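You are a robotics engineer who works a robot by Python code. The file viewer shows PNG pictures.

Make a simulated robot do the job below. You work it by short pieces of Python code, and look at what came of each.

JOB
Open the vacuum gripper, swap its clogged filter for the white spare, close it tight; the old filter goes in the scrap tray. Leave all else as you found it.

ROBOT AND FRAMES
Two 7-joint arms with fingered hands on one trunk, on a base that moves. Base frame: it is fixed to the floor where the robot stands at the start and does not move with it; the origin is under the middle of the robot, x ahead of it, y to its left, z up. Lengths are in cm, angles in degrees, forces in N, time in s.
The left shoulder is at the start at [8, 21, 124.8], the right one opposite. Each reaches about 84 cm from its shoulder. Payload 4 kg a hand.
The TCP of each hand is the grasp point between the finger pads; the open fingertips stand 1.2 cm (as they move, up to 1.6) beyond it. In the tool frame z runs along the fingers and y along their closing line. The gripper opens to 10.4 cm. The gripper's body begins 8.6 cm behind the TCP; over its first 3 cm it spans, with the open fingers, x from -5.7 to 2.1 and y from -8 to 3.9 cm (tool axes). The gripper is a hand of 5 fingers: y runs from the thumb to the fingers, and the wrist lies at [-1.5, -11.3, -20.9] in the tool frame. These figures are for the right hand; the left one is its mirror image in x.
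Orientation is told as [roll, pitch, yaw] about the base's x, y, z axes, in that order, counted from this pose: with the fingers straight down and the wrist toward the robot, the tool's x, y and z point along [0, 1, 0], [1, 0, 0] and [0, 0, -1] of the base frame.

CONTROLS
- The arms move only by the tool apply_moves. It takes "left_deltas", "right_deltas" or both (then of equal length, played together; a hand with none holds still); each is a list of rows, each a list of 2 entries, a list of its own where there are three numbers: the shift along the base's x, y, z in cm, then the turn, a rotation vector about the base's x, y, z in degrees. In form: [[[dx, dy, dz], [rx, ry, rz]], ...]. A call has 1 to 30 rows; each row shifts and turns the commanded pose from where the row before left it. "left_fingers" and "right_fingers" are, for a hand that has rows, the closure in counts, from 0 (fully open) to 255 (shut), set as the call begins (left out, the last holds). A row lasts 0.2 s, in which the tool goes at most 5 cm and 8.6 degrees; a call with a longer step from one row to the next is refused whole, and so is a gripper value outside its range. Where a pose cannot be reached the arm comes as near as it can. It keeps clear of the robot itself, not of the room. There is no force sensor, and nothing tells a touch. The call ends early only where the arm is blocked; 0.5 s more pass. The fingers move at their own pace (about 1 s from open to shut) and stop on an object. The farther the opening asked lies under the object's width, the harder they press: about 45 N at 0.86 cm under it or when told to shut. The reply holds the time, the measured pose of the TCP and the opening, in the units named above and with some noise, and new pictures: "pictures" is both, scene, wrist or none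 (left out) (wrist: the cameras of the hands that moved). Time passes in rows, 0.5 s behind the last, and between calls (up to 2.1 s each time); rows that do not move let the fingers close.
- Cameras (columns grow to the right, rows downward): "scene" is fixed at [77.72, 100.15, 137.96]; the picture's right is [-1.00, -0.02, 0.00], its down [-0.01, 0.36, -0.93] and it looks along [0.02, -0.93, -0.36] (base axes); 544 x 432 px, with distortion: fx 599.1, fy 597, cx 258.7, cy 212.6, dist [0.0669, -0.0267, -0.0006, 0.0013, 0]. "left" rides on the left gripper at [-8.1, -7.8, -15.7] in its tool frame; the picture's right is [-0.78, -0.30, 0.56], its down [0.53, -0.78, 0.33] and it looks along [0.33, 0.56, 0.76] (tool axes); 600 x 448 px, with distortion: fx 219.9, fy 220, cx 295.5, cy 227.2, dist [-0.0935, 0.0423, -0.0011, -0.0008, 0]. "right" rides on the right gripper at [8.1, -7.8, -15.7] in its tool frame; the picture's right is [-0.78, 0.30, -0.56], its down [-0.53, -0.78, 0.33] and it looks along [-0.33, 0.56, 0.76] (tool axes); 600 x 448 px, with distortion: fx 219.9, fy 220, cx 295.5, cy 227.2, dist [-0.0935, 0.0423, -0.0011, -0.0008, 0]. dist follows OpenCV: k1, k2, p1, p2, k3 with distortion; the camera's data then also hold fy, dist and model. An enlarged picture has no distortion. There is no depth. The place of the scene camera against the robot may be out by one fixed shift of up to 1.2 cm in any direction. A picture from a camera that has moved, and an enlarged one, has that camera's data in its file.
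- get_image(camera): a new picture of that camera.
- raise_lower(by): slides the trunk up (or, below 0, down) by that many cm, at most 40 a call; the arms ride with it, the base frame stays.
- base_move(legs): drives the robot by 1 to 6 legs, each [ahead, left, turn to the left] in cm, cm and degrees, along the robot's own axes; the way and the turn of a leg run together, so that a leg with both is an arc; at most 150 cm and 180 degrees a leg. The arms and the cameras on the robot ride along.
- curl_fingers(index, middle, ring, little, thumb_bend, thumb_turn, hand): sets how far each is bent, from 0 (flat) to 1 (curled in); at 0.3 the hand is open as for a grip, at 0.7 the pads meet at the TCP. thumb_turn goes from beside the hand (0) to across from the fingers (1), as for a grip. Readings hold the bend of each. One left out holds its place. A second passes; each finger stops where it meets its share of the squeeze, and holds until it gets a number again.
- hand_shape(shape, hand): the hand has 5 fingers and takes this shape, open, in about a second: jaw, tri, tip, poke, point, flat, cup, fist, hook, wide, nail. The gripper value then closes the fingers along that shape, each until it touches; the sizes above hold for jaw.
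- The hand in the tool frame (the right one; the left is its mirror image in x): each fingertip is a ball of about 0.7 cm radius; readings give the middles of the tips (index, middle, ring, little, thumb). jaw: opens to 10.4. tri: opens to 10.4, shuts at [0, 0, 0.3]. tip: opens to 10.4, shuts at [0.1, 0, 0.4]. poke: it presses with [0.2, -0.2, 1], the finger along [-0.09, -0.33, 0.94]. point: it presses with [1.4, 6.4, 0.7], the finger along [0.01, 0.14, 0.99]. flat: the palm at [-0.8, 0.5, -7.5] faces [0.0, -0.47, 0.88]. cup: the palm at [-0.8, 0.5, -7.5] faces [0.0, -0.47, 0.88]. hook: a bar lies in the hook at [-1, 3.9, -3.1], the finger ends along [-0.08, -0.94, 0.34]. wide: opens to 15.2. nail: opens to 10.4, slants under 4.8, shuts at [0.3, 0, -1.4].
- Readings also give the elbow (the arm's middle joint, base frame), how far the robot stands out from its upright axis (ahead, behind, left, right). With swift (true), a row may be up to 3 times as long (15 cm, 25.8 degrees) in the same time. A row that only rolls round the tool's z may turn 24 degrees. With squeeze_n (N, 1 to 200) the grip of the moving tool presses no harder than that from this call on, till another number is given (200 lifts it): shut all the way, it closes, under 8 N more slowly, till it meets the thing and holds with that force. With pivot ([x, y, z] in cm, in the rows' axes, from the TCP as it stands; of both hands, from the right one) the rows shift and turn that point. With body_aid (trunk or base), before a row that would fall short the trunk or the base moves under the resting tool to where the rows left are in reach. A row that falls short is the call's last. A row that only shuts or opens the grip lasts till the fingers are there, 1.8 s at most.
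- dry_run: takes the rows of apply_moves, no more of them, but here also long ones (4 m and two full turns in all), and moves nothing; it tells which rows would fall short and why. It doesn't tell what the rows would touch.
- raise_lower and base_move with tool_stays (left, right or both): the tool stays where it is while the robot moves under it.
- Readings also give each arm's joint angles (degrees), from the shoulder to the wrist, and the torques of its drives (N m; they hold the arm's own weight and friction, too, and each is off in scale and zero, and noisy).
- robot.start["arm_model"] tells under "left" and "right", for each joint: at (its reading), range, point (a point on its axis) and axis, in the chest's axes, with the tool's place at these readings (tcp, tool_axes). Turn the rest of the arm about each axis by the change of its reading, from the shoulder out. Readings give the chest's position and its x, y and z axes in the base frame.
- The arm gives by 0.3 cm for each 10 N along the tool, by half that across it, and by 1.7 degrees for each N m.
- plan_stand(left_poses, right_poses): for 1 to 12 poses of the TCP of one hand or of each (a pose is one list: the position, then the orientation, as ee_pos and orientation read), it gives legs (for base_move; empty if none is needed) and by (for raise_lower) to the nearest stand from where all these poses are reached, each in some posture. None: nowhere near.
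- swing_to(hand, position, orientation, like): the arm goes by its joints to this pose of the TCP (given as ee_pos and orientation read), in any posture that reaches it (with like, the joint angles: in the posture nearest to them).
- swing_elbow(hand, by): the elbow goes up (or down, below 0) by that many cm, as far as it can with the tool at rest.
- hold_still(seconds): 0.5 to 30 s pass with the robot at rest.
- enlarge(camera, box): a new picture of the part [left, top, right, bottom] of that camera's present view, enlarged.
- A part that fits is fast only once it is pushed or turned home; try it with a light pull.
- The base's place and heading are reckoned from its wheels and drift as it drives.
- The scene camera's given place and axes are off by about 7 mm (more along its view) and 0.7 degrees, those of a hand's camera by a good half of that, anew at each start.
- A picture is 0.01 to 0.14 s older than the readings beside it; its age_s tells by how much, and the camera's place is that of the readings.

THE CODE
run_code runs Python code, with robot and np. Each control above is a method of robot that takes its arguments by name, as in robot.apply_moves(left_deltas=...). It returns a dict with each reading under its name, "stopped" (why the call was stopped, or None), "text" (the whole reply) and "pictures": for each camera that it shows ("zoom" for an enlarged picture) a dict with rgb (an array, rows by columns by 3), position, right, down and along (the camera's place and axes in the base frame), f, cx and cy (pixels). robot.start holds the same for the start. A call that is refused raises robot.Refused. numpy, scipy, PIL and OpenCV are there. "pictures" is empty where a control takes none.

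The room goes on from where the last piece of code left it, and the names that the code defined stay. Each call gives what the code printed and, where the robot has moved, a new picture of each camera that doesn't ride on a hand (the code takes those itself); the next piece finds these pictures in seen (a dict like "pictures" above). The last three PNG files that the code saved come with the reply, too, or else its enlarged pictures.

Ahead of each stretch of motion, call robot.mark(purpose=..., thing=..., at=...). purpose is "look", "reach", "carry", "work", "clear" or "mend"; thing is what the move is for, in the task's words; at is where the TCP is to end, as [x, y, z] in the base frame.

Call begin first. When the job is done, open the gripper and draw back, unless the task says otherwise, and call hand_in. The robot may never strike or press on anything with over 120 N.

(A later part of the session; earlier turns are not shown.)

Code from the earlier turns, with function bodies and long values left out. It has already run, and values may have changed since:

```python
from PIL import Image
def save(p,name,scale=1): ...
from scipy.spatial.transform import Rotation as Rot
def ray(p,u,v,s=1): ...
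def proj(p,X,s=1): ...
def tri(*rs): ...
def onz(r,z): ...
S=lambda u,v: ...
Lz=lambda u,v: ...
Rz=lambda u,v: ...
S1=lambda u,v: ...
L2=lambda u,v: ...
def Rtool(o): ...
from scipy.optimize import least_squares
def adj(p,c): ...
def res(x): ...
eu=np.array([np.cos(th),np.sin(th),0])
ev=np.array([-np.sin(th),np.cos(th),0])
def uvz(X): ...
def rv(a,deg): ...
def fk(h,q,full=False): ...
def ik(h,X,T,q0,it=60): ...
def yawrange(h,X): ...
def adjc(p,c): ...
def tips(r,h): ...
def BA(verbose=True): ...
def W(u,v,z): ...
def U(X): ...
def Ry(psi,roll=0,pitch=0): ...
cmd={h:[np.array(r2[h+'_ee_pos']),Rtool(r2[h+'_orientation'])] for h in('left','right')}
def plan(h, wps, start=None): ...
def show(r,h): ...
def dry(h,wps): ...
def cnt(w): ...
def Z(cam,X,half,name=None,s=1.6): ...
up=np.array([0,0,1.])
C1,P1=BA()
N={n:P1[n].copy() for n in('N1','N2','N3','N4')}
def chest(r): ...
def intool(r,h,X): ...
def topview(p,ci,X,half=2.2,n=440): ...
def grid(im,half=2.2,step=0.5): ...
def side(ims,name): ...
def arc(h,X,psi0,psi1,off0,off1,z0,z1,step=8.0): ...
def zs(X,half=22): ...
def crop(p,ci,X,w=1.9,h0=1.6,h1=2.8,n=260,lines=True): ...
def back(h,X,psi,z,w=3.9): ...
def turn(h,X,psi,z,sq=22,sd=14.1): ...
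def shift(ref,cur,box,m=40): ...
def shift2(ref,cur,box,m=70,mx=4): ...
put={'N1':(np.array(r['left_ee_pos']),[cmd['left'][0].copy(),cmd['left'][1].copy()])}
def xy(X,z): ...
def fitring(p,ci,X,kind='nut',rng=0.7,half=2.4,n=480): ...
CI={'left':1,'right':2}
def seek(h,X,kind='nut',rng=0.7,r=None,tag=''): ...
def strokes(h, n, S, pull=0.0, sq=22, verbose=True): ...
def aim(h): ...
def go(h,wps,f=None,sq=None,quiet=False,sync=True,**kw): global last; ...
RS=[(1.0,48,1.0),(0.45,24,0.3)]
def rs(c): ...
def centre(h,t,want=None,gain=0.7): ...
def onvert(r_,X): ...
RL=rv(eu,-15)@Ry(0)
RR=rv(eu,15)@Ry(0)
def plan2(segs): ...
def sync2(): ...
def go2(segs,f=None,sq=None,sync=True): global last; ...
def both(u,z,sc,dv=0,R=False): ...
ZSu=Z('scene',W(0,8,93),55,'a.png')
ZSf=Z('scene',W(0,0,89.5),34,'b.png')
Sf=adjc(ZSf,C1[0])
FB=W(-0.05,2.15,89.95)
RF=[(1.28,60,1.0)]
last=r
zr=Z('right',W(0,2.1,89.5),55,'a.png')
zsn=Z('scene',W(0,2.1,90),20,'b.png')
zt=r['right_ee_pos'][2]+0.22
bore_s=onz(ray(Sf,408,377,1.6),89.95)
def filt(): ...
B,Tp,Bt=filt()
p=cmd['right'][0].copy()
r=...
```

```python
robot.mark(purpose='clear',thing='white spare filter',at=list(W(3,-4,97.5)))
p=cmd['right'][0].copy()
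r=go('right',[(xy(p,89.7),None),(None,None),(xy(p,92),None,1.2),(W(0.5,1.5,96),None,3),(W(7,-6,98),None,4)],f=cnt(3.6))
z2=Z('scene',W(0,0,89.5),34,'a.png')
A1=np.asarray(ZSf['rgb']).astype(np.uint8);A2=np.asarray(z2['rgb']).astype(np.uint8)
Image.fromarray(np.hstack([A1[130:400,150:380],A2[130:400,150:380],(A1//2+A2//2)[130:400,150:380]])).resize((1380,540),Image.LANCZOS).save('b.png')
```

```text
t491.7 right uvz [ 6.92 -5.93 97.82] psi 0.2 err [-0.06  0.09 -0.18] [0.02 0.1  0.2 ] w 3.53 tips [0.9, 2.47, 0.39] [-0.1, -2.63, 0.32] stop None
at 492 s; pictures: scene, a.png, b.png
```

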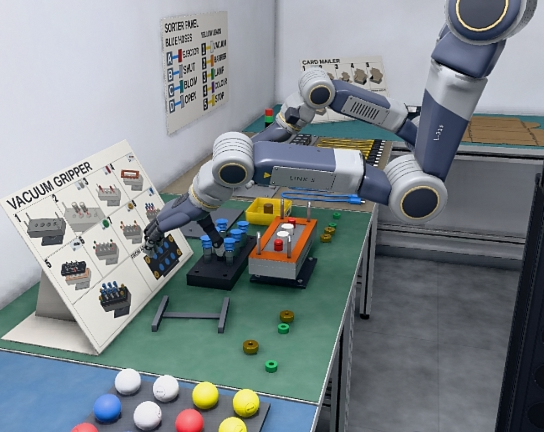

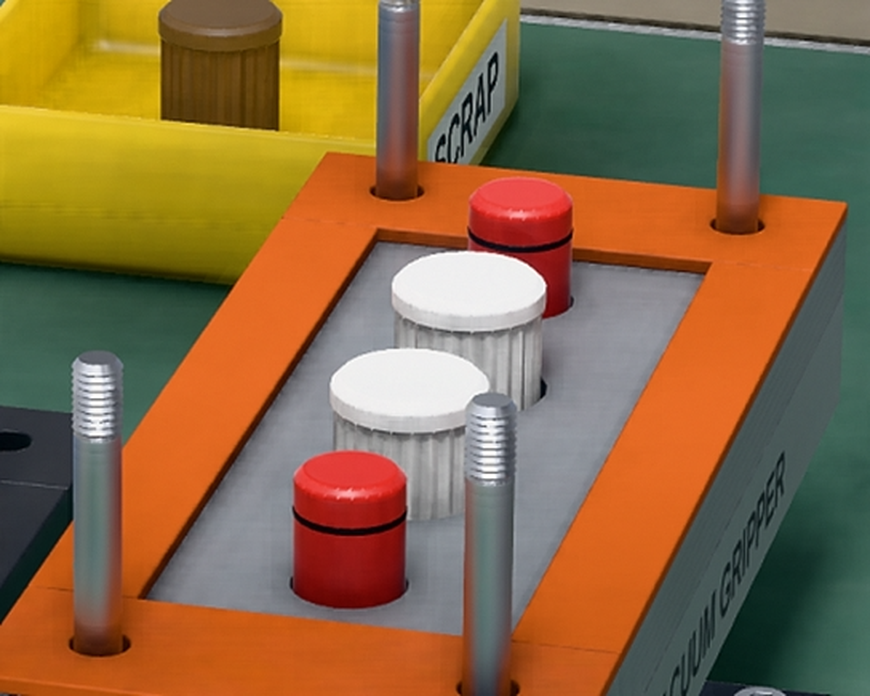

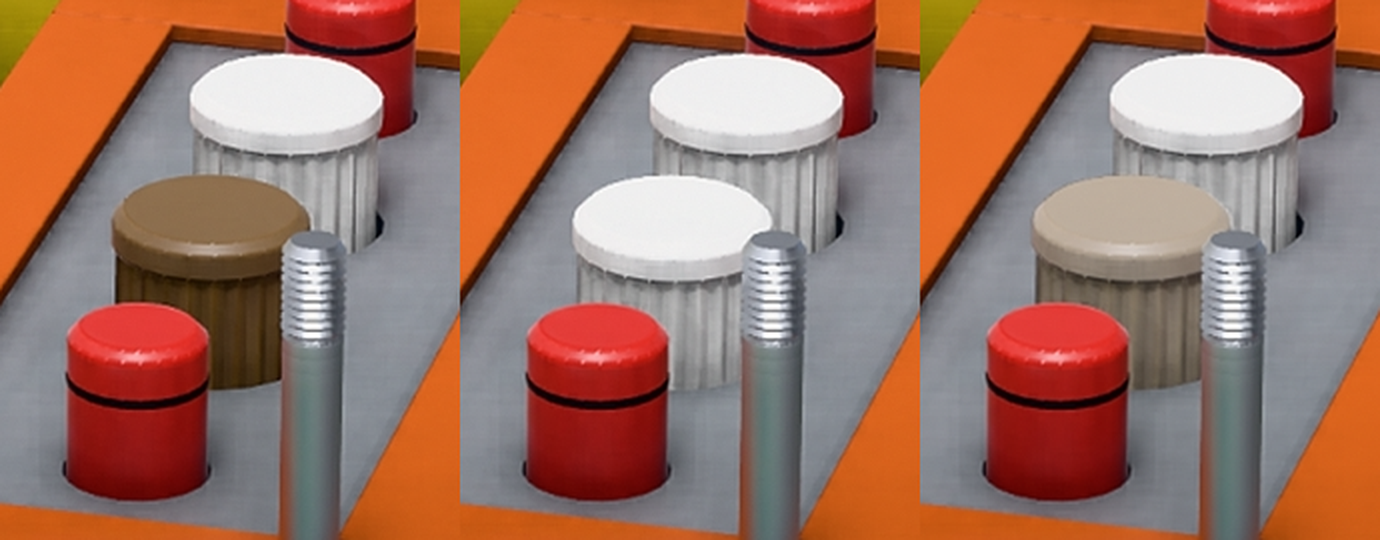

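```python
robot.mark(purpose='reach',thing='cover',at=list(W(13.6,8.2,82.05)))
r=robot.hand_shape(shape='wide',hand='right'); last=r
for h in cmd: cmd[h][1]=Rtool(r[h+'_orientation'])
r=go2([(W(13.6,15,92),RL,W(12.5,-9,95),rv(eu,12)@Ry(0),3.2),(W(13.6,9.5,89),None,W(13.6,-9,89),RR,3.2),both(13.6,85.5,2),both(13.6,83,1.3),both(13.6,82.08,0.5),(None,None,None,None,1)],f=68)
Z('scene',W(12,10,84),45,'a.png'); Z('left',W(13.6,2,84),190,'b.png'); Z('right',W(13.6,-2,84),190,'c.png');
print([U(t) for t in tips(r,'left')],[U(t) for t in tips(r,'right')])
```

```text
t496.0 left uvz [13.67  8.18 82.2 ] psi -0.1 err [ 0.06 -0.03  0.12] [ 0.  -0.  -0.1] w 11.06 tips [-0.57, 6.3, 0.09] [0.02, -6.31, 0.07] stop None
t496.0 right uvz [13.65 -8.16 82.  ] psi 0.0 err [ 0.06  0.02 -0.08] [-0.24 -0.14 -0.  ] w 10.94 tips [0.55, 6.32, 0.16] [0.02, -6.3, 0.0] stop None
[array([19.97,  7.6 , 82.26]), array([20.  ,  9.21, 81.72]), array([19.91, 10.88, 81.68]), array([19.79, 12.86, 83.12]), array([ 7.36,  8.2 , 82.13])] [array([19.97, -7.59, 82.01]), array([19.97, -9.21, 81.59]), array([ 19.89, -10.87,  81.54]), array([ 19.78, -12.97,  83.03]), array([ 7.35, -8.14, 81.98])]
at 496 s; pictures: scene, a.png, b.png, c.png
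```

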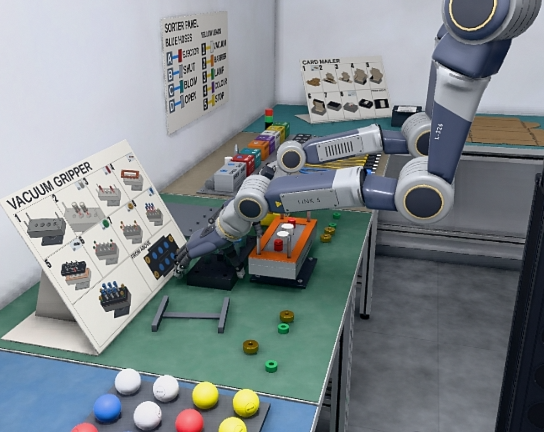

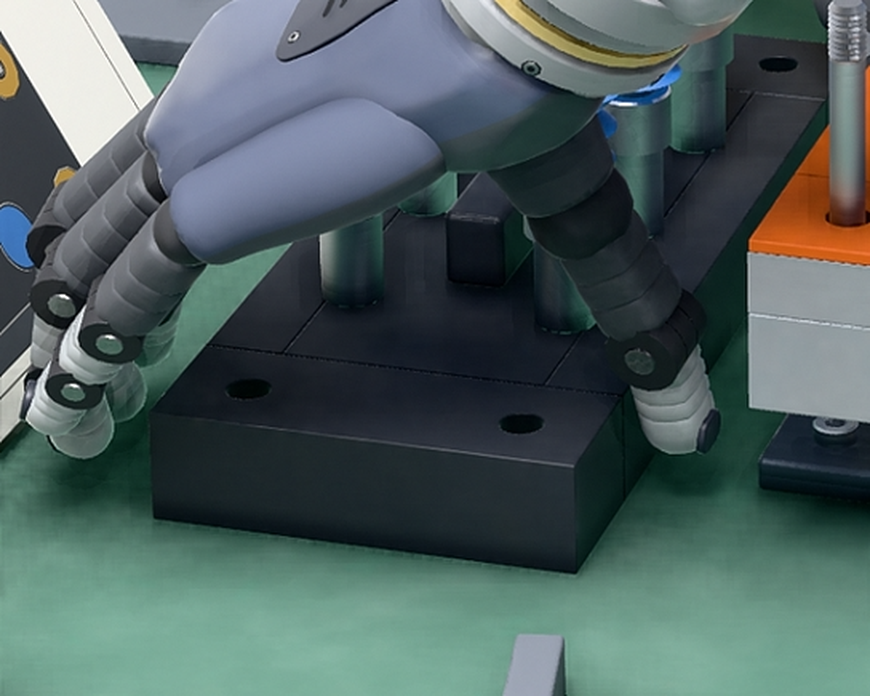

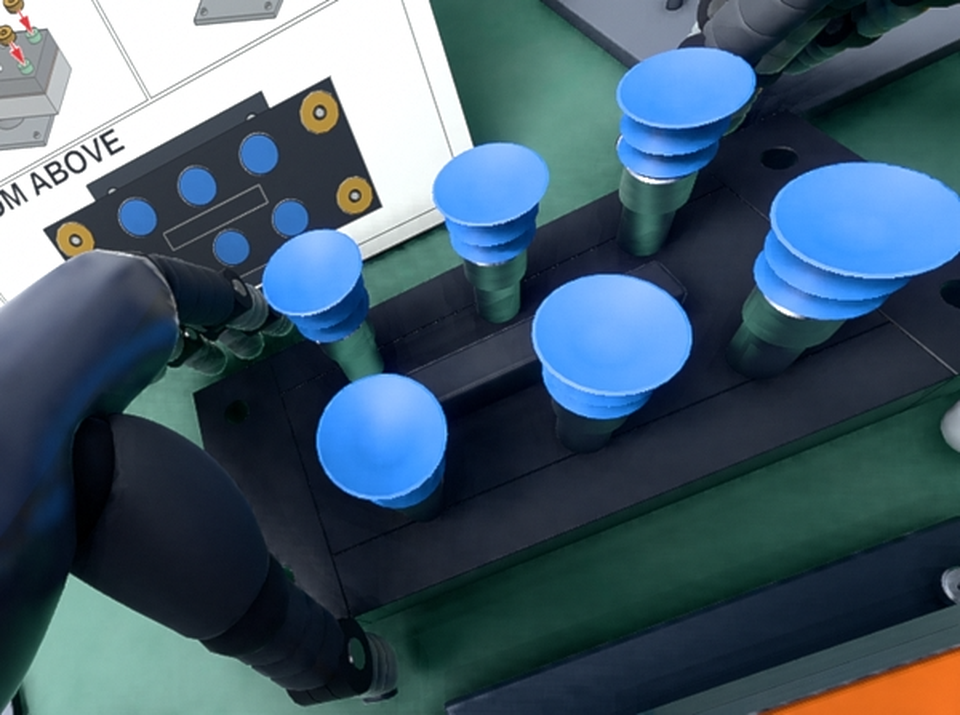

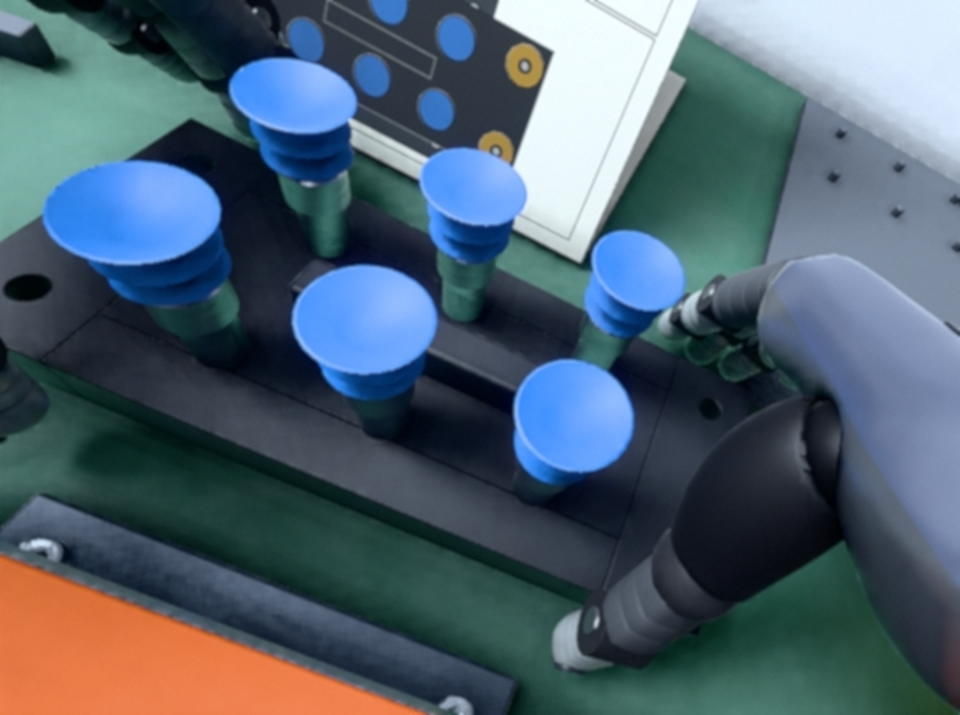

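```python
pl=cmd['left'][0]-0.15*eu-0.1*up; pr=cmd['right'][0]-0.12*eu
r=go2([(pl,None,pr,None,1),(None,None,None,None,1),(None,None,None,None,1),(None,None,None,None,1),(None,None,None,None,1)],f=255,sq=30,sync=False)
print([U(t) for t in tips(r,'left')],[U(t) for t in tips(r,'right')]); zg={h:r[h+'_ee_pos'][2] for h in cmd}
robot.mark(purpose='carry',thing='cover',at=list(W(0,8.2,90.25)))
def sh(d,sc): return (pl+d,None,pr+d,None,sc)
r=go2([sh(1.0*up,0.35),sh(3*up,1.0)],sync=False)
print([U(t) for t in tips(r,'left')],[U(t) for t in tips(r,'right')])
Z('scene',W(12,10,86),45,'a.png')
assert min(r['left_grip_width'],r['right_grip_width'])>8
r=go2([sh(12.5*up,1.9),sh(14.6*up-1.5*eu,1.3),sh(14.6*up-11.5*eu,2.1),sh(13.9*up-13.35*eu,0.7),(None,None,None,None,1)],sync=False)
ZSc=Z('scene',W(0,8,93),55,'a.png'); ZLc=Z('left',W(0,0,93),210,'b.png'); ZRc=Z('right',W(0,0,93),210,'c.png');
```

```text
t498.0 left uvz [13.4   8.28 82.09] psi -0.4 err [-0.02  0.09  0.11] [ 0.    0.41 -0.4 ] w 8.97 tips [-0.64, 5.01, 0.37] [-0.14, -5.51, 0.29] stop None
t498.0 right uvz [13.63 -8.13 82.09] psi 0.0 err [0.17 0.03 0.01] [-0.05  0.22  0.  ] w 8.9 tips [0.54, 4.92, 0.39] [0.04, -5.7, 0.23] stop None
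[array([18.41,  7.53, 81.86]), array([18.55,  9.15, 81.38]), array([18.52, 10.87, 81.36]), array([18.19, 12.82, 82.3 ]), array([ 7.89,  8.11, 81.88])] [array([18.55, -7.51, 81.83]), array([18.62, -9.07, 81.5 ]), array([ 18.63, -10.84,  81.39]), array([ 18.05, -12.63,  82.16]), array([ 7.93, -8.03, 81.9 ])]
t499.4 left uvz [13.46  8.38 84.96] psi -0.4 err [ 0.06  0.17 -0.02] [-0.17  0.15 -0.4 ] w 8.97 tips [-0.64, 5.01, 0.37] [0.02, -5.55, 0.26] stop None
t499.4 right uvz [13.59 -8.01 84.79] psi 0.0 err [ 0.16  0.15 -0.29] [-0.22 -0.05 -0.  ] w 8.9 tips [0.54, 4.92, 0.39] [0.04, -5.7, 0.23] stop None
[array([18.47,  7.63, 84.76]), array([18.61,  9.25, 84.27]), array([18.58, 10.97, 84.25]), array([18.24, 12.92, 85.19]), array([ 7.91,  8.37, 84.71])] [array([18.51, -7.39, 84.56]), array([18.58, -8.96, 84.23]), array([ 18.57, -10.67,  84.14]), array([ 18.01, -12.52,  84.89]), array([ 7.89, -7.92, 84.57])]
t503.2 left uvz [ 0.16  8.26 95.85] psi -0.4 err [ 0.08  0.04 -0.03] [-0.19  0.05 -0.4 ] w 8.95 tips [-0.64, 5.01, 0.37] [0.01, -5.46, 0.24] stop None
t503.2 right uvz [ 0.24 -8.16 95.94] psi -0.1 err [ 0.12  0.01 -0.04] [-0.19  0.05 -0.1 ] w 9.52 tips [0.54, 4.92, 0.39] [0.04, -5.7, 0.23] stop None
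at 503 s; pictures: scene, a.png, b.png, c.png
```

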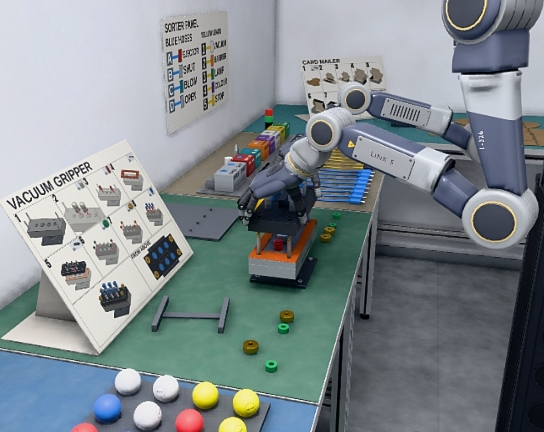

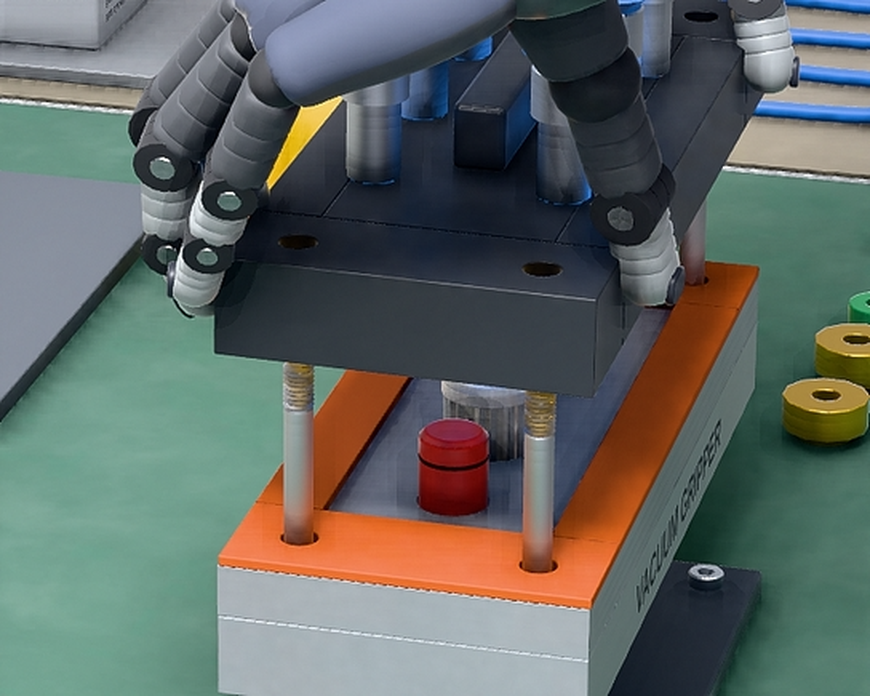

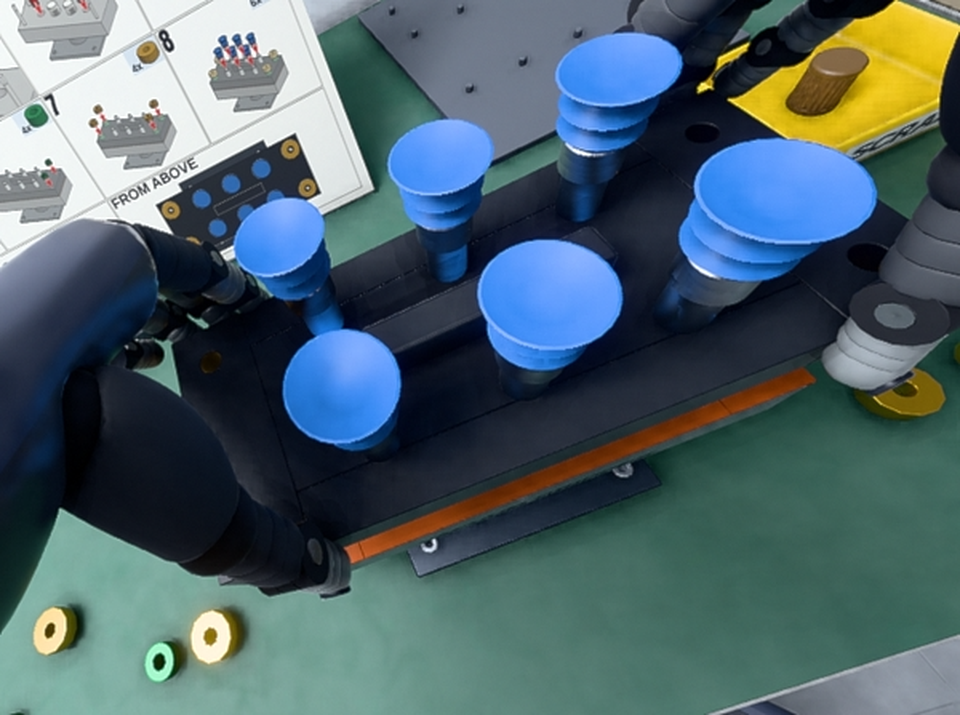

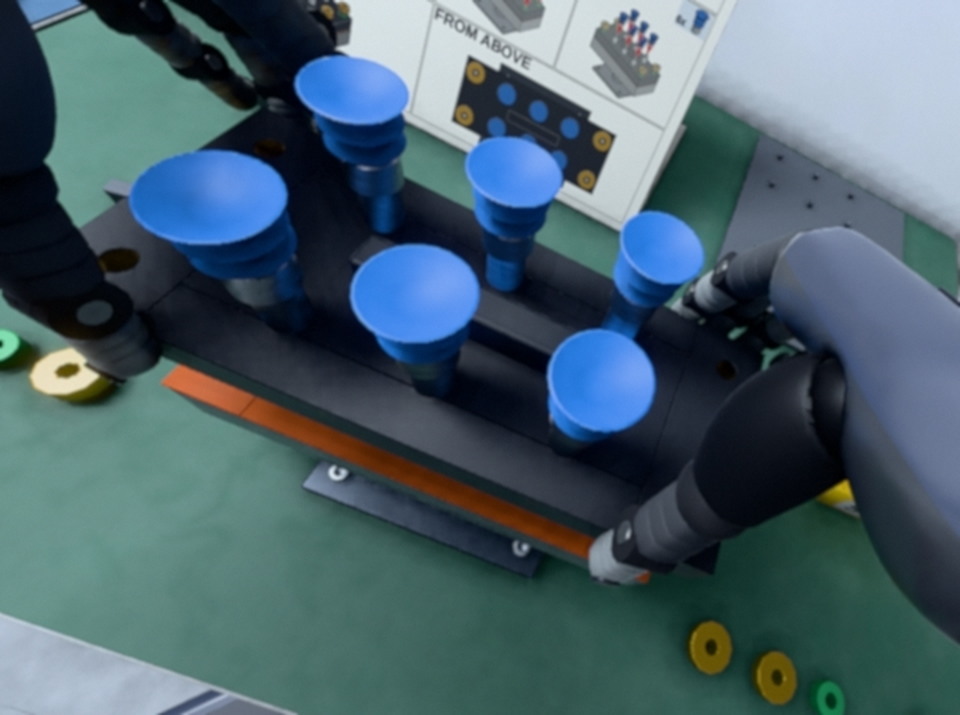

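```python
Cm={'H1':(-3.1,10.02,0),'H2':(3.1,10.02,0),'H3':(-3.1,-10.02,0),'H4':(3.1,-10.02,0),'k1':(-4.77,11.6,0),'k1b':(-4.77,11.6,-2.66),'k2b':(4.77,11.6,-2.66),'k2':(4.77,11.6,0),
    'c1':(-2.5,5,5.72),'c2':(-2.5,0,5.72),'c3':(-2.5,-5,5.72),'c4':(2.5,5,5.72),'c5':(2.5,0,5.72),'c6':(2.5,-5,5.72)}
Bm={'g1':(-4.77,11.6,88.35),'g2':(4.77,11.6,88.35),'g3':(-4.77,-11.6,88.35),'s1':(-3.1,10.02,93.22),'s2':(3.1,10.02,93.22),'b1':(-3.1,10.02,88.35),'b2':(3.1,10.02,88.35),'b3':(-3.1,-10.02,88.35),'b4':(3.1,-10.02,88.35),
    'sc1':(-4.6,5.6,81.33),'sc2':(-4.6,-5.6,81.33)}
print([U(N[n]) for n in N],U(P1['sc1']),U(P1['sc2']))
def coverfit(views,z0):
    # views: (pic,ci,{name:(u,v)})
    def res(x):
        Rm=Rot.from_rotvec(np.radians(x[3:6])).as_matrix(); out=[]; cams=x[6:].reshape(3,6)
        out+=list(cams[:,:3].ravel()/0.2)+list(cams[:,3:].ravel()/0.2)
        for p,ci,ob in views:
            q=adjc(adjc(p,C1[ci]),cams[ci])
            for n,uv in ob.items():
                X=W(*(Rm@np.array(Cm[n])+x[:3]+[0,0,z0])) if n in Cm else W(*Bm[n])
                out+=list((proj(q,X,1.6)[0]-uv)/(1.2 if ci==0 else 2.0))
        return np.array(out)
    so=least_squares(res,np.zeros(24),loss='soft_l1'); x=so.x; Rm=Rot.from_rotvec(np.radians(x[3:6])).as_matrix()
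    print('pose',x[:6],'rms',np.sqrt(np.mean(so.fun[18:]**2)),'sd',np.sqrt(np.diag(np.linalg.inv(so.jac.T@so.jac)))[:6])
    E={}
    for n in('H1','H2','H3','H4'):
        m=np.array(Cm[n])+[0,0,-2.66]; E[n]=Rm@m+x[:3]+[0,0,z0]-[m[0],m[1],0]; print(n,'hole foot off',E[n])
    return E,so
body_s=[(ZSf,0,{'s2':(97,358),'s1':(491,399),'b2':(100,644),'b4':(397,191),'b3':(738,226),'g3':(847,203)}),(ZSu,0,{'g2':(219,557),'g1':(591,598),'b1':(538,566),'b2':(299,538),'sc2':(706,572)})]
E,so=coverfit(body_s+[(ZSc,0,{'H2':(298,242),'H1':(542,269),'H3':(702,17),'k2b':(215,353),'k1b':(594,396),'k1':(596,297)}),
 (ZLc,1,{'H2':(211,362),'H4':(702,132),'H3':(868,256),'c4':(280,238),'c5':(441,158),'c6':(619,71),'c1':(342,387),'c2':(550,294),'c3':(785,191),'g3':(815,382),'sc1':(430,546),'sc2':(623,470)}),
 (ZRc,2,{'H1':(119,260),'H2':(269,148),'H4':(727,370),'c4':(352,89),'c5':(514,173),'c6':(660,247),'c1':(209,196),'c2':(416,293),'c3':(601,382),'g1':(163,380),'sc1':(338,472),'sc2':(521,548)})],96.6)
print(so.fun[18:]); print(so.x[6:].reshape(3,6))
```

```text
[array([-3.13, 10.  , 93.4 ]), array([ 3.05, 10.03, 93.39]), array([ -3.06, -10.01,  93.41]), array([  3.14, -10.02,  93.4 ])] [-4.66  5.6  81.33] [-4.57 -5.62 81.33]
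pose [-0.04  0.09 -0.12  0.13 -1.   -0.06] rms 0.8323387528582442 sd [0.03 0.06 0.03 0.12 0.22 0.11]
H1 hole foot off [ 0.02  0.1  93.79]
H2 hole foot off [ 0.01  0.09 93.9 ]
H3 hole foot off [-0.01  0.1  93.74]
H4 hole foot off [-0.01  0.09 93.85]
[ 0.58 -0.49 -0.08 -0.14 -1.24  1.02  1.03  0.72 -0.06 -0.51 -0.07 -0.07 -0.34 -0.34 -1.39  1.53 -0.35 -0.1   0.27  0.37  1.33 -1.88  0.66 -2.89  0.9  -1.81
 -0.46 -0.13  0.01  0.21 -1.62  2.91  0.13  0.7  -0.17  0.5   0.31  0.98  1.17  1.29 -0.16 -0.51  0.14 -0.3  -0.23 -0.44  0.5  -0.52  0.04  0.24 -1.16  0.35
  0.75 -0.4  -0.74 -0.72 -0.48 -0.43 -0.46  0.12 -0.15  0.2  -0.32  0.14  0.49  0.38 -0.28 -0.68  0.63  0.03  0.58  0.38 -0.29 -0.31 -0.05 -1.6  -0.65  1.41
  0.07  0.1   0.16 -0.41]
[[-0.38  0.13 -0.1   0.07  0.17  0.3 ]
 [ 0.05 -0.07  0.05  0.14  0.07  0.23]
 [-0.04 -0.33  0.03 -0.03 -0.18 -0.31]]
at 503 s; pictures: none, as the robot has not moved
```

```python
pl=cmd['left'][0]-0.08*ev; pr=cmd['right'][0]-0.08*ev
r=go2([sh(-0.3*up,0.3),sh(-1.4*up,0.19)],sync=False); print(r['left_joint torques'],r['right_joint torques'])
Z('scene',W(0,8,93),55,'a.png'); Z('left',W(0,0,93),210,'b.png'); Z('right',W(0,0,93),210,'c.png');
```

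```text
t505.2 left uvz [ 0.06  8.31 94.63] psi -0.3 err [0.01 0.2  0.15] [-0.1   0.03 -0.3 ] w 8.94 tips [-0.64, 5.01, 0.37] [0.04, -5.59, 0.18] stop None
t505.2 right uvz [ 0.12 -8.2  94.68] psi -0.1 err [0.01 0.08 0.1 ] [-0.12 -0.07 -0.1 ] w 9.51 tips [0.54, 4.92, 0.39] [0.04, -5.7, 0.23] stop None
[0.34, 3.51, 1.02, 10.43, -0.1, 1.12, 0.01] [-0.1, 3.09, -0.42, 6.65, 0.32, 0.76, -0.1]
at 505 s; pictures: scene, a.png, b.png, c.png
```

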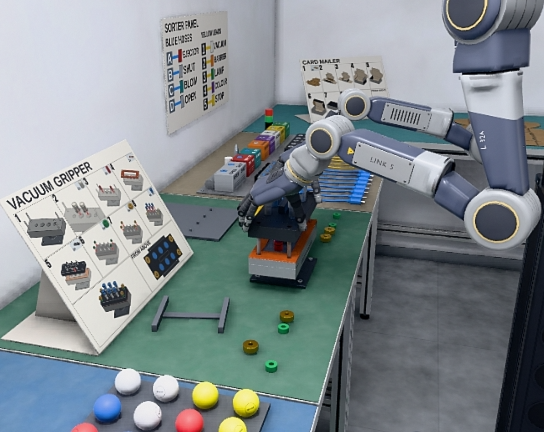

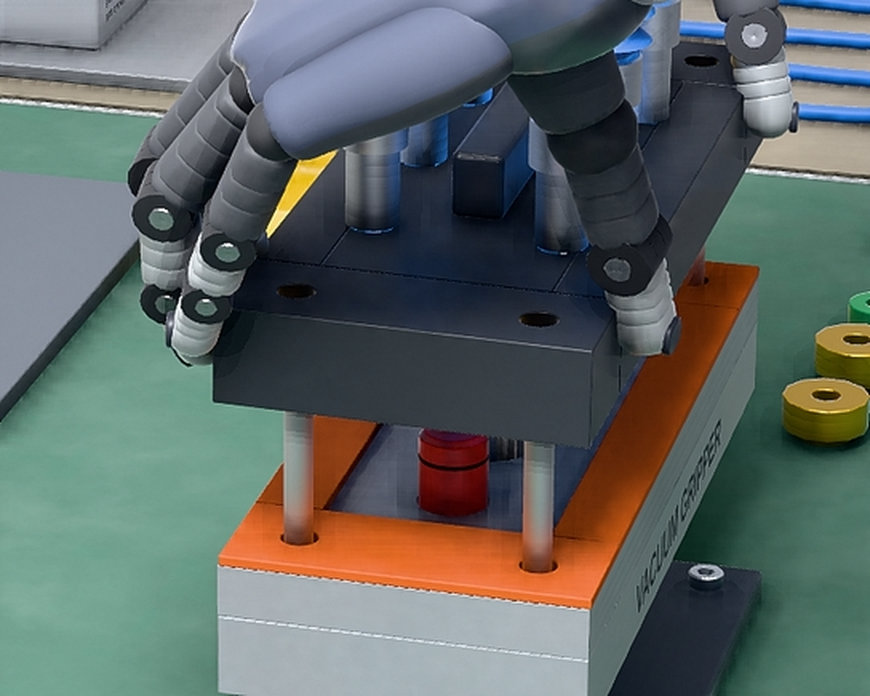

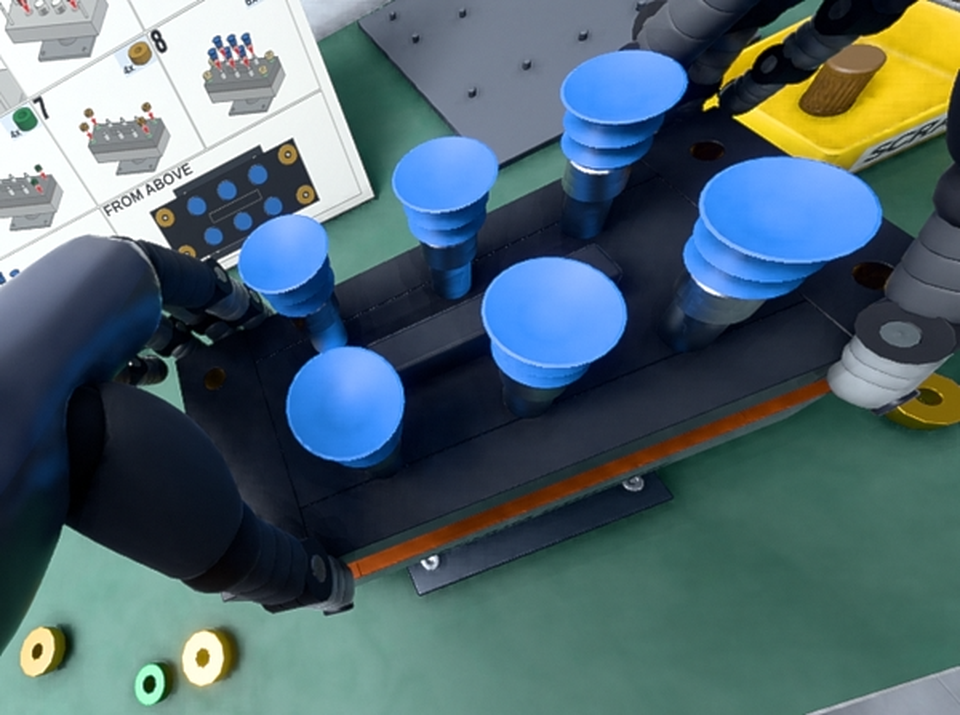

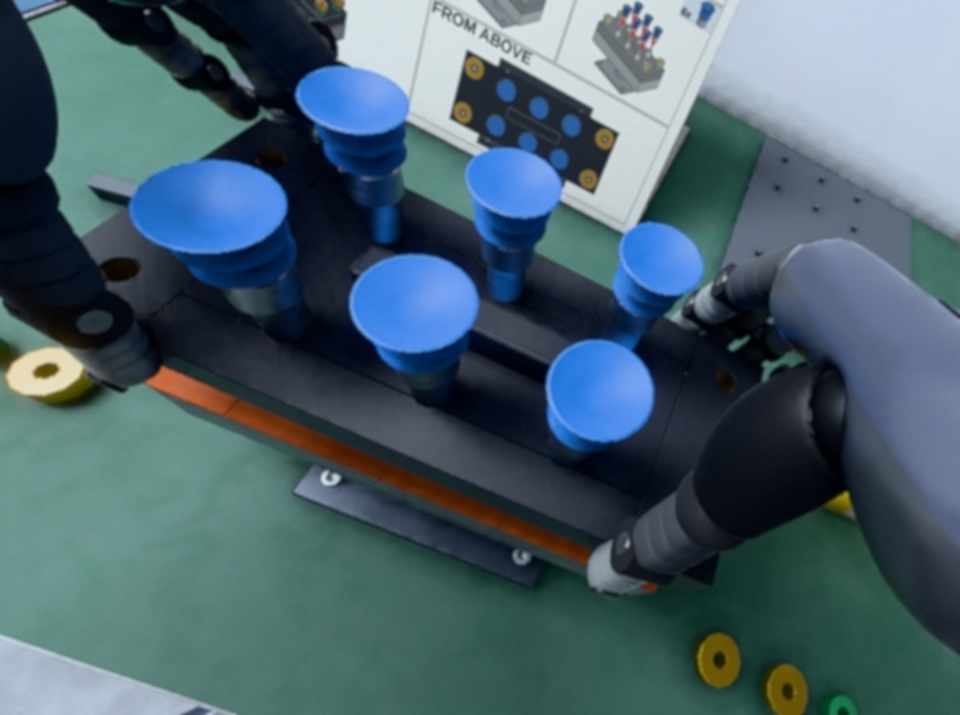

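```python
r=go2([sh(-4.6*up,0.55),sh(-5.85*up,0.25)],sync=False); print(r['left_joint torques'],r['right_joint torques'])
Z('scene',W(0,8,92),55,'a.png'); Z('left',W(0,0,91),210,'b.png'); Z('right',W(0,0,91),210,'c.png');
```

```text
t507.6 left uvz [ 0.1  8.1 90.4] psi -0.1 err [-0.   -0.02  0.37] [-0.43  0.32 -0.1 ] w 8.88 tips [-0.64, 5.01, 0.37] [-0.07, -5.65, 0.16] stop None
t507.6 right uvz [ 0.25 -8.26 90.49] psi 0.0 err [ 0.13 -0.01  0.36] [ 0.15  0.17 -0.  ] w 9.13 tips [0.54, 4.88, 0.45] [0.0, -5.89, 0.14] stop None
[0.53, 1.39, 0.81, 6.35, -0.07, 0.29, -0.12] [0.35, 1.19, 0.06, 3.91, -0.04, 0.34, -0.27]
at 508 s; pictures: scene, a.png, b.png, c.png
```

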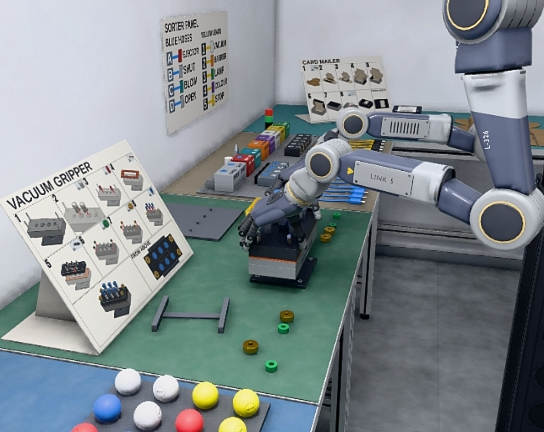

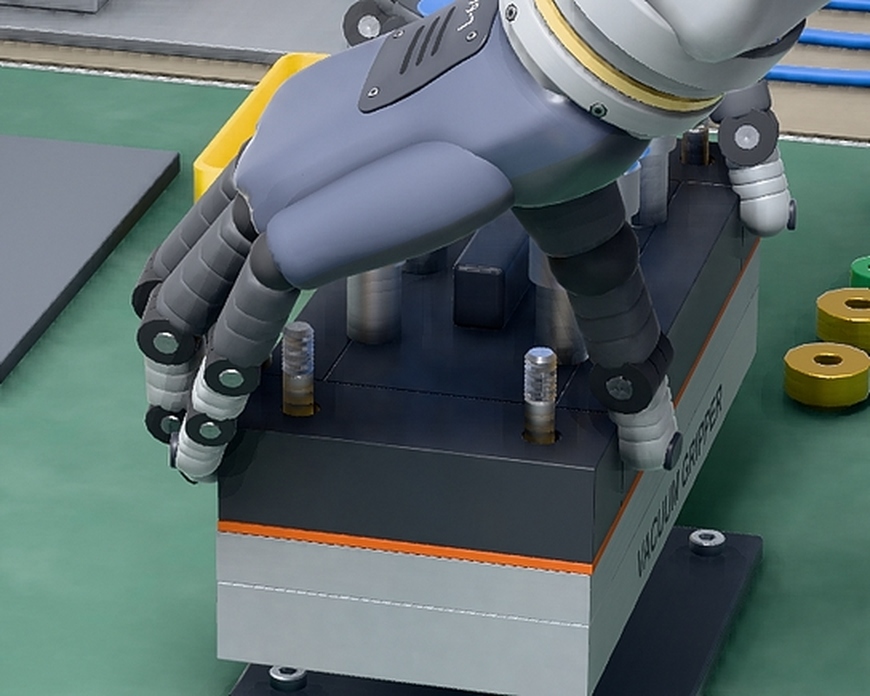

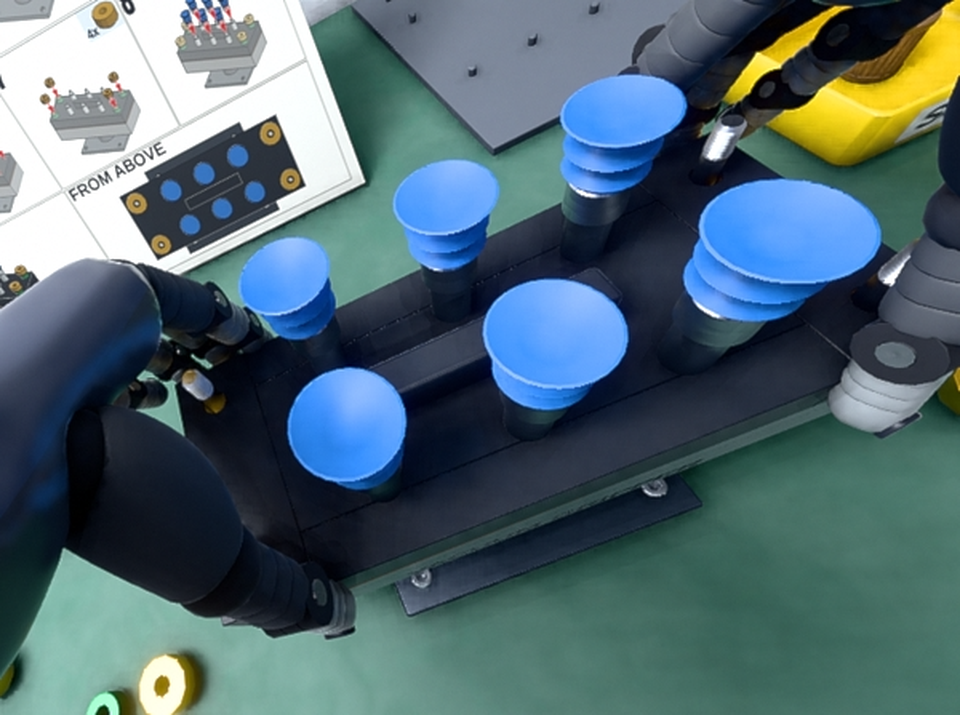

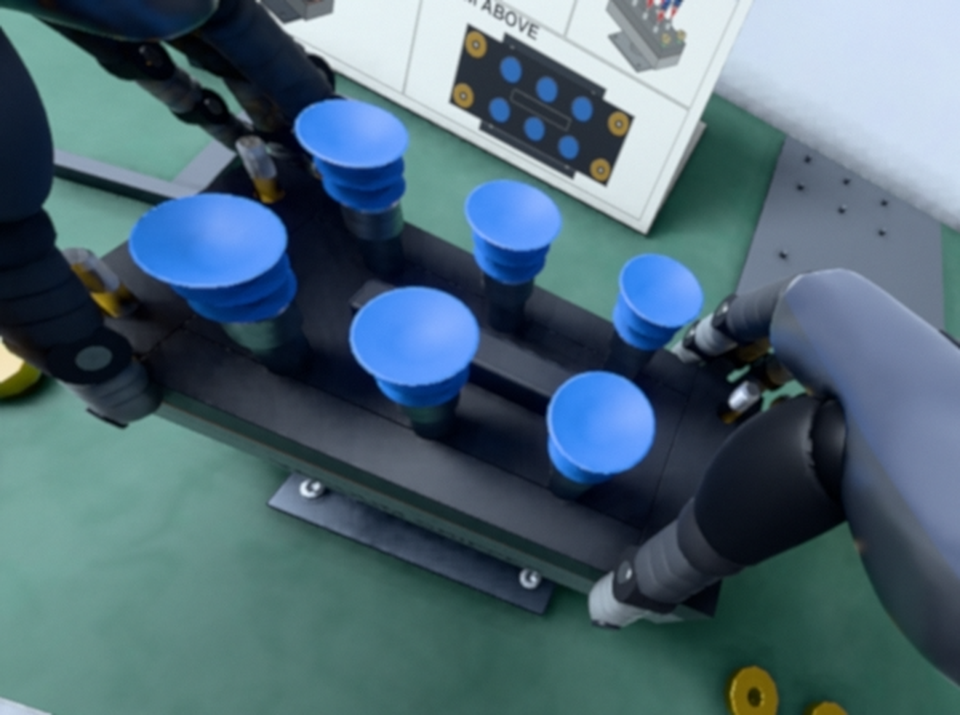

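```python
robot.mark(purpose='clear',thing='cover',at=list(W(-4,28,92)))
r=go2([(None,None,None,None,1)],f=66)
pl,pr=cmd['left'][0].copy(),cmd['right'][0].copy()
r=go2([sh(2*up,1),(W(0,11,95.5),None,W(0,-11,95.5),None,2.5),(W(-2,20,95),rv(eu,-6)@Ry(0),W(-2,-20,95),rv(eu,6)@Ry(0),4),(W(-5,30,89),Ry(0),W(-5,-30,89),Ry(0),4)])
ZSk=Z('scene',W(0,0,91),50,'a.png')
s=put['S2']; robot.mark(purpose='reach',thing='left rear spacer',at=list(xy(s,79.5)))
r=robot.hand_shape(shape='nail',hand='left'); last=r; cmd['left'][1]=Rtool(r['left_orientation'])
def nailpos(h,X,psi,z): return xy(X,z)-Ry(psi)@np.array([-0.23 if h=='left' else 0.23,-0.05,0])
r=go('left',[(nailpos('left',s,0,84),Ry(0),3),(nailpos('left',s,0,81.5),None,1.5),(None,None)],f=cnt(3.0))
a=seek('left',s,RS); side([a[2]],'b.png')
```

```text
t509.1 left uvz [ 0.03  8.31 90.02] psi -0.1 err [-0.02  0.21 -0.01] [-0.41  0.42 -0.1 ] w 11.23 tips [-0.66, 6.3, 0.0] [-0.06, -6.3, 0.05] stop None
t509.1 right uvz [ 0.12 -8.23 90.05] psi -0.1 err [ 0.01  0.05 -0.08] [-0.12 -0.07 -0.1 ] w 11.38 tips [0.61, 6.28, 0.01] [0.0, -6.45, -0.13] stop None
  resync left [-0.01  0.09  0.01]
t512.3 left uvz [-5.06 30.23 89.06] psi -0.2 err [-0.01  0.24  0.06] [-0.39  0.1  -0.2 ] w 11.32 tips [-0.66, 6.3, 0.0] [0.03, -6.38, -0.15] stop None
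t512.3 right uvz [ -5.02 -29.8   89.02] psi 0.0 err [0.03 0.2  0.02] [-0.34 -0.12 -0.  ] w 11.45 tips [0.61, 6.28, 0.01] [-0.04, -6.41, -0.1] stop None
   resync [-0.01 -0.02  0.24]
t515.7 left uvz [-6.08 35.13 81.36] psi 0.0 err [-0.15 -0.13 -0.14] [ 0.1  -0.02  0.  ] w 3.28 tips [-0.22, 2.19, -1.49] [-0.25, -2.34, -1.57] stop None
   seen uvz [-6.08 35.35 81.17] phase 0 score 0.90 in tool [0.23 0.01 0.19]
at 516 s; pictures: scene, a.png, b.png
```

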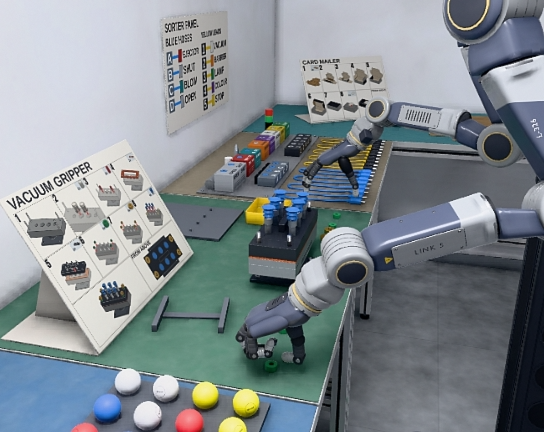

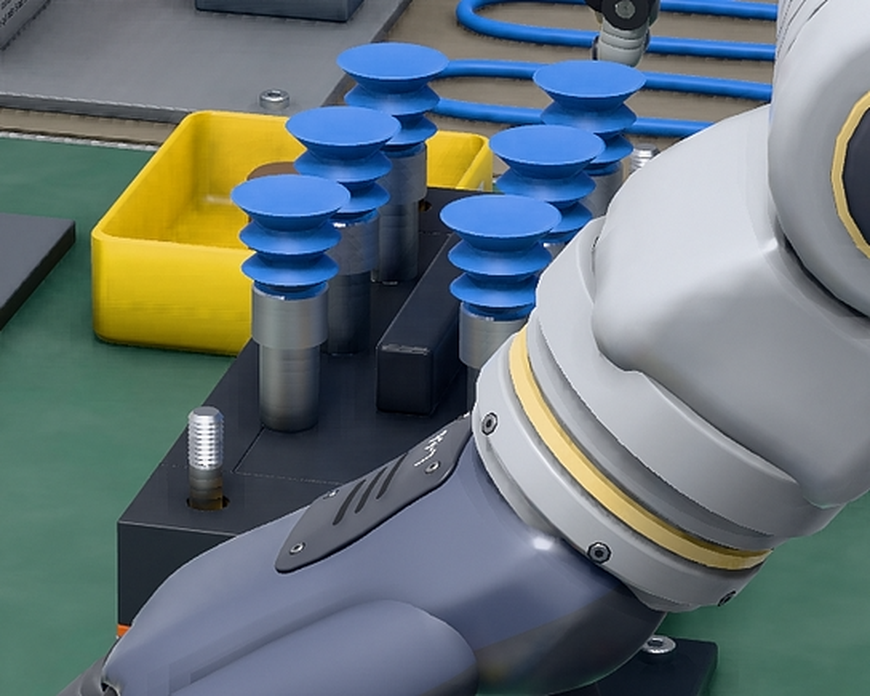

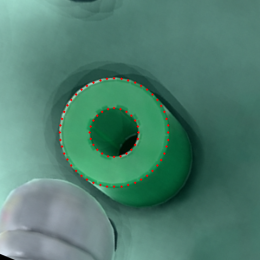

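```python
def nailpick(h,s,a,zc=79.42):
    want=(-0.25 if h=='left' else 0.25,-0.06)
    p=xy(cmd[h][0]+centre(h,a[3],want=want,gain=0.8),zc)
    r=go(h,[(p+0.7*up,None,1.4),(p,None,0.4),(None,None)])
    a=seek(h,s,RS)
    if np.hypot(a[3][0]-want[0],a[3][1]-want[1])>0.17:
        p=p+centre(h,a[3],want=want,gain=0.8); r=go(h,[(p,None)],sync=False); a=seek(h,s,RS)
    r=go(h,[(None,None)],f=255,sq=3.5,sync=False)
    z1=Z(h,np.array(r[h+'_ee_pos'])+1.3*up,45)
    return p,z1
p,z1=nailpick('left',s,a)
robot.mark(purpose='carry',thing='left rear spacer',at=list(xy(N['N2'],90.4)))
r=go('left',[(p+1.6*up,None,0.8)],sync=False); z2=Z('left',np.array(r['left_ee_pos'])+1.3*up,45)
side([np.asarray(z_['rgb']).astype(np.uint8) for z_ in(z1,z2)],'a.png'); Z('scene',np.array(r['left_ee_pos'])+1.3*up,20,'b.png');
```

```text
resync [ 0.02  0.03 -0.23]
t516.7 left uvz [-5.89 35.65 79.53] psi 0.0 err [ 0.02 -0.03  0.11] [ 0.12  0.07 -0.  ] w 2.99 tips [-0.21, 2.19, -1.3] [-0.15, -2.34, -1.52] stop None
   seen uvz [-6.14 35.21 81.17] phase 0 score 0.78 in tool [-0.44 -0.25 -1.64]
t517.2 left uvz [-5.97 35.32 79.46] psi 0.0 err [ 0.05 -0.22  0.04] [ 0.1  -0.02  0.  ] w 3.0 tips [-0.21, 2.19, -1.3] [-0.15, -2.34, -1.52] stop None
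   seen uvz [-5.99 35.3  81.17] phase 0 score 0.74 in tool [-0.01 -0.02 -1.71]
t518.7 left uvz [-5.99 35.35 79.46] psi 0.0 err [ 0.04 -0.19  0.04] [ 0.12  0.07 -0.  ] w 1.32 tips [-0.27, 1.29, -1.31] [-0.29, -1.56, -1.45] stop None
t519.6 left uvz [-6.1  35.43 80.97] psi 0.2 err [-0.05 -0.08 -0.05] [ 0.1  -0.02  0.2 ] w 1.27 tips [-0.27, 1.29, -1.31] [-0.29, -1.56, -1.45] stop None
at 520 s; pictures: scene, a.png, b.png
```

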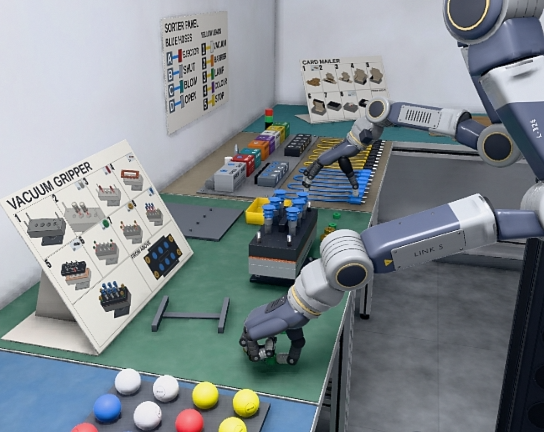

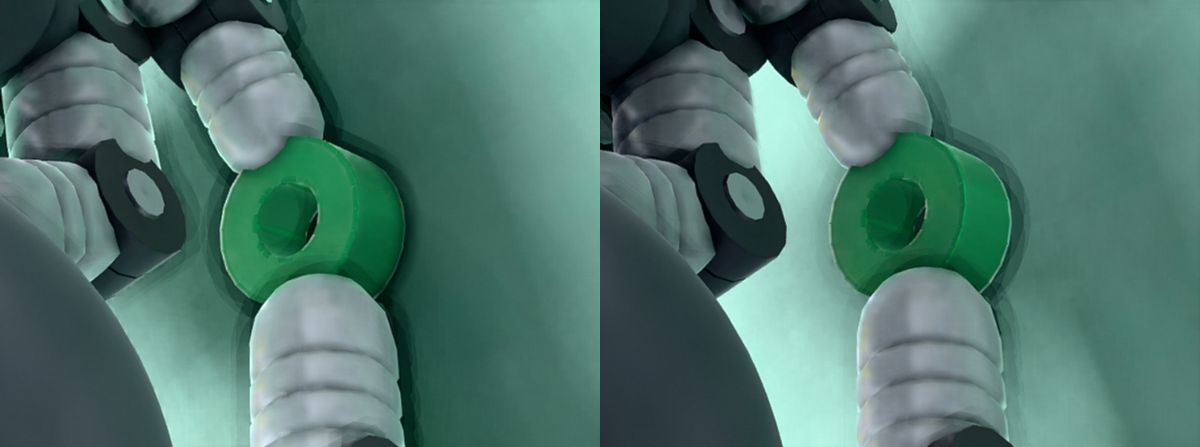

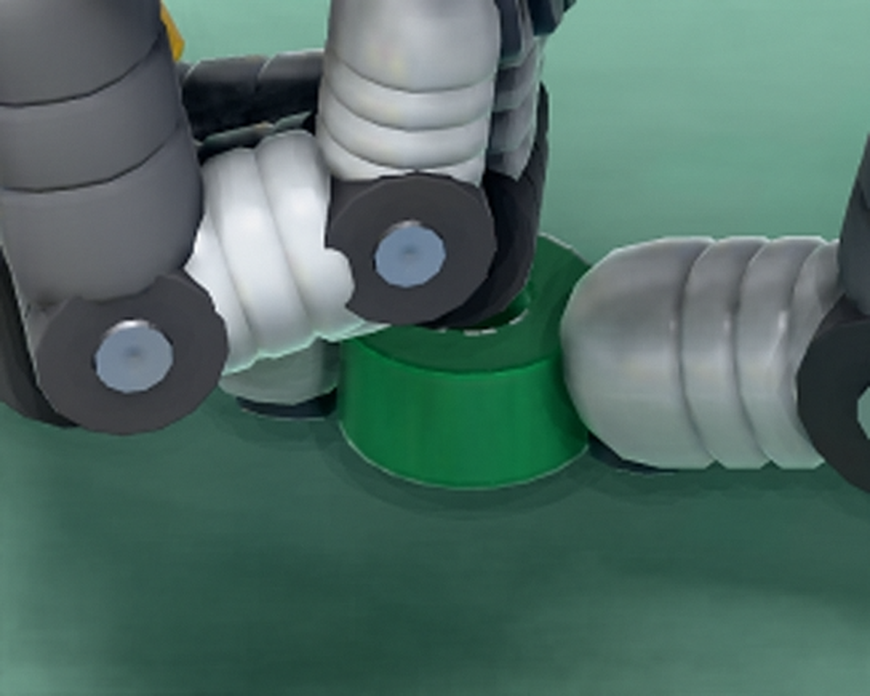

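```python
CUP={'N1':'c1','N2':'c4','N3':'c3','N4':'c6'}
RST=[(0.28,40,1.0)]; RC=[(1.35,72,1.0)]
def held(h,z,kind,ztool,r=None):
    r=r or last; X=np.array(r[h+'_ee_pos'])+Rtool(r[h+'_orientation'])@np.array([0,0,ztool])
    return fitring(z,CI[h],X,kind,rng=0.6)
def look(h,n,kind,ztool,stud=False,off=None,name='a.png',ztop=93.22):
    z=Z(h,xy(N[n],94)+0.25*(P1[CUP[n]]-N[n])*[1,1,0],85); z2=Z(h,xy(N[n],93.5),45)
    H=held(h,z2,kind,ztool); Cp=fitring(z,CI[h],P1[CUP[n]],RC,rng=0.7); tv=[H[3],Cp[3]]
    if stud:
        St=fitring(z2,CI[h],xy(N[n],ztop),RST,rng=0.45); tv.append(St[3]); off=St[0]-Cp[0]; print('  stud',U(St[0]),'%.2f'%St[2])
    err=(H[0]-Cp[0]-off)*[1,1,0]
    print('  held',U(H[0]),'%.2f'%H[2],'in tool',intool(last,h,H[0]),'cup',U(Cp[0]),'%.2f'%Cp[2],'off uv',off@eu,off@ev,'ERR uv %.2f %.2f'%(err@eu,err@ev))
    side(tv,name); save(z,'b.png',1.4)
    zs_=zs(xy(N[n],93.5),22); side([crop(zs_,0,xy(N[n],93.22),n=500,w=2.6,h0=2.6,h1=2.4)],'c.png')
    return err,off
p=nailpos('left',N['N2'],0,94.8)
r=go('left',[(W(-4.5,31,86),None,3.5),(W(0,20,94.5),None,4),(p+0.6*up+2.5*ev,None,3),(p,None,1.3),(None,None)])
err,off2=look('left','N2',RS,-1.71,stud=True)
```

```text
t522.8 left uvz [ 3.1  10.31 94.64] psi 0.2 err [ 0.01  0.05 -0.16] [0.32 0.02 0.2 ] w 1.28 tips [-0.27, 1.29, -1.31] [-0.42, -1.64, -1.54] stop None
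  stud [ 3.02 10.05 93.22] 0.76
  held [ 3.01 10.06 96.35] 0.65 in tool [-0.24 -0.09 -1.71] cup [ 2.42  5.1  96.73] 0.61 off uv 0.5987475542643943 4.951473080814832 ERR uv -0.01 0.01
at 523 s; pictures: scene, a.png, b.png, c.png
```

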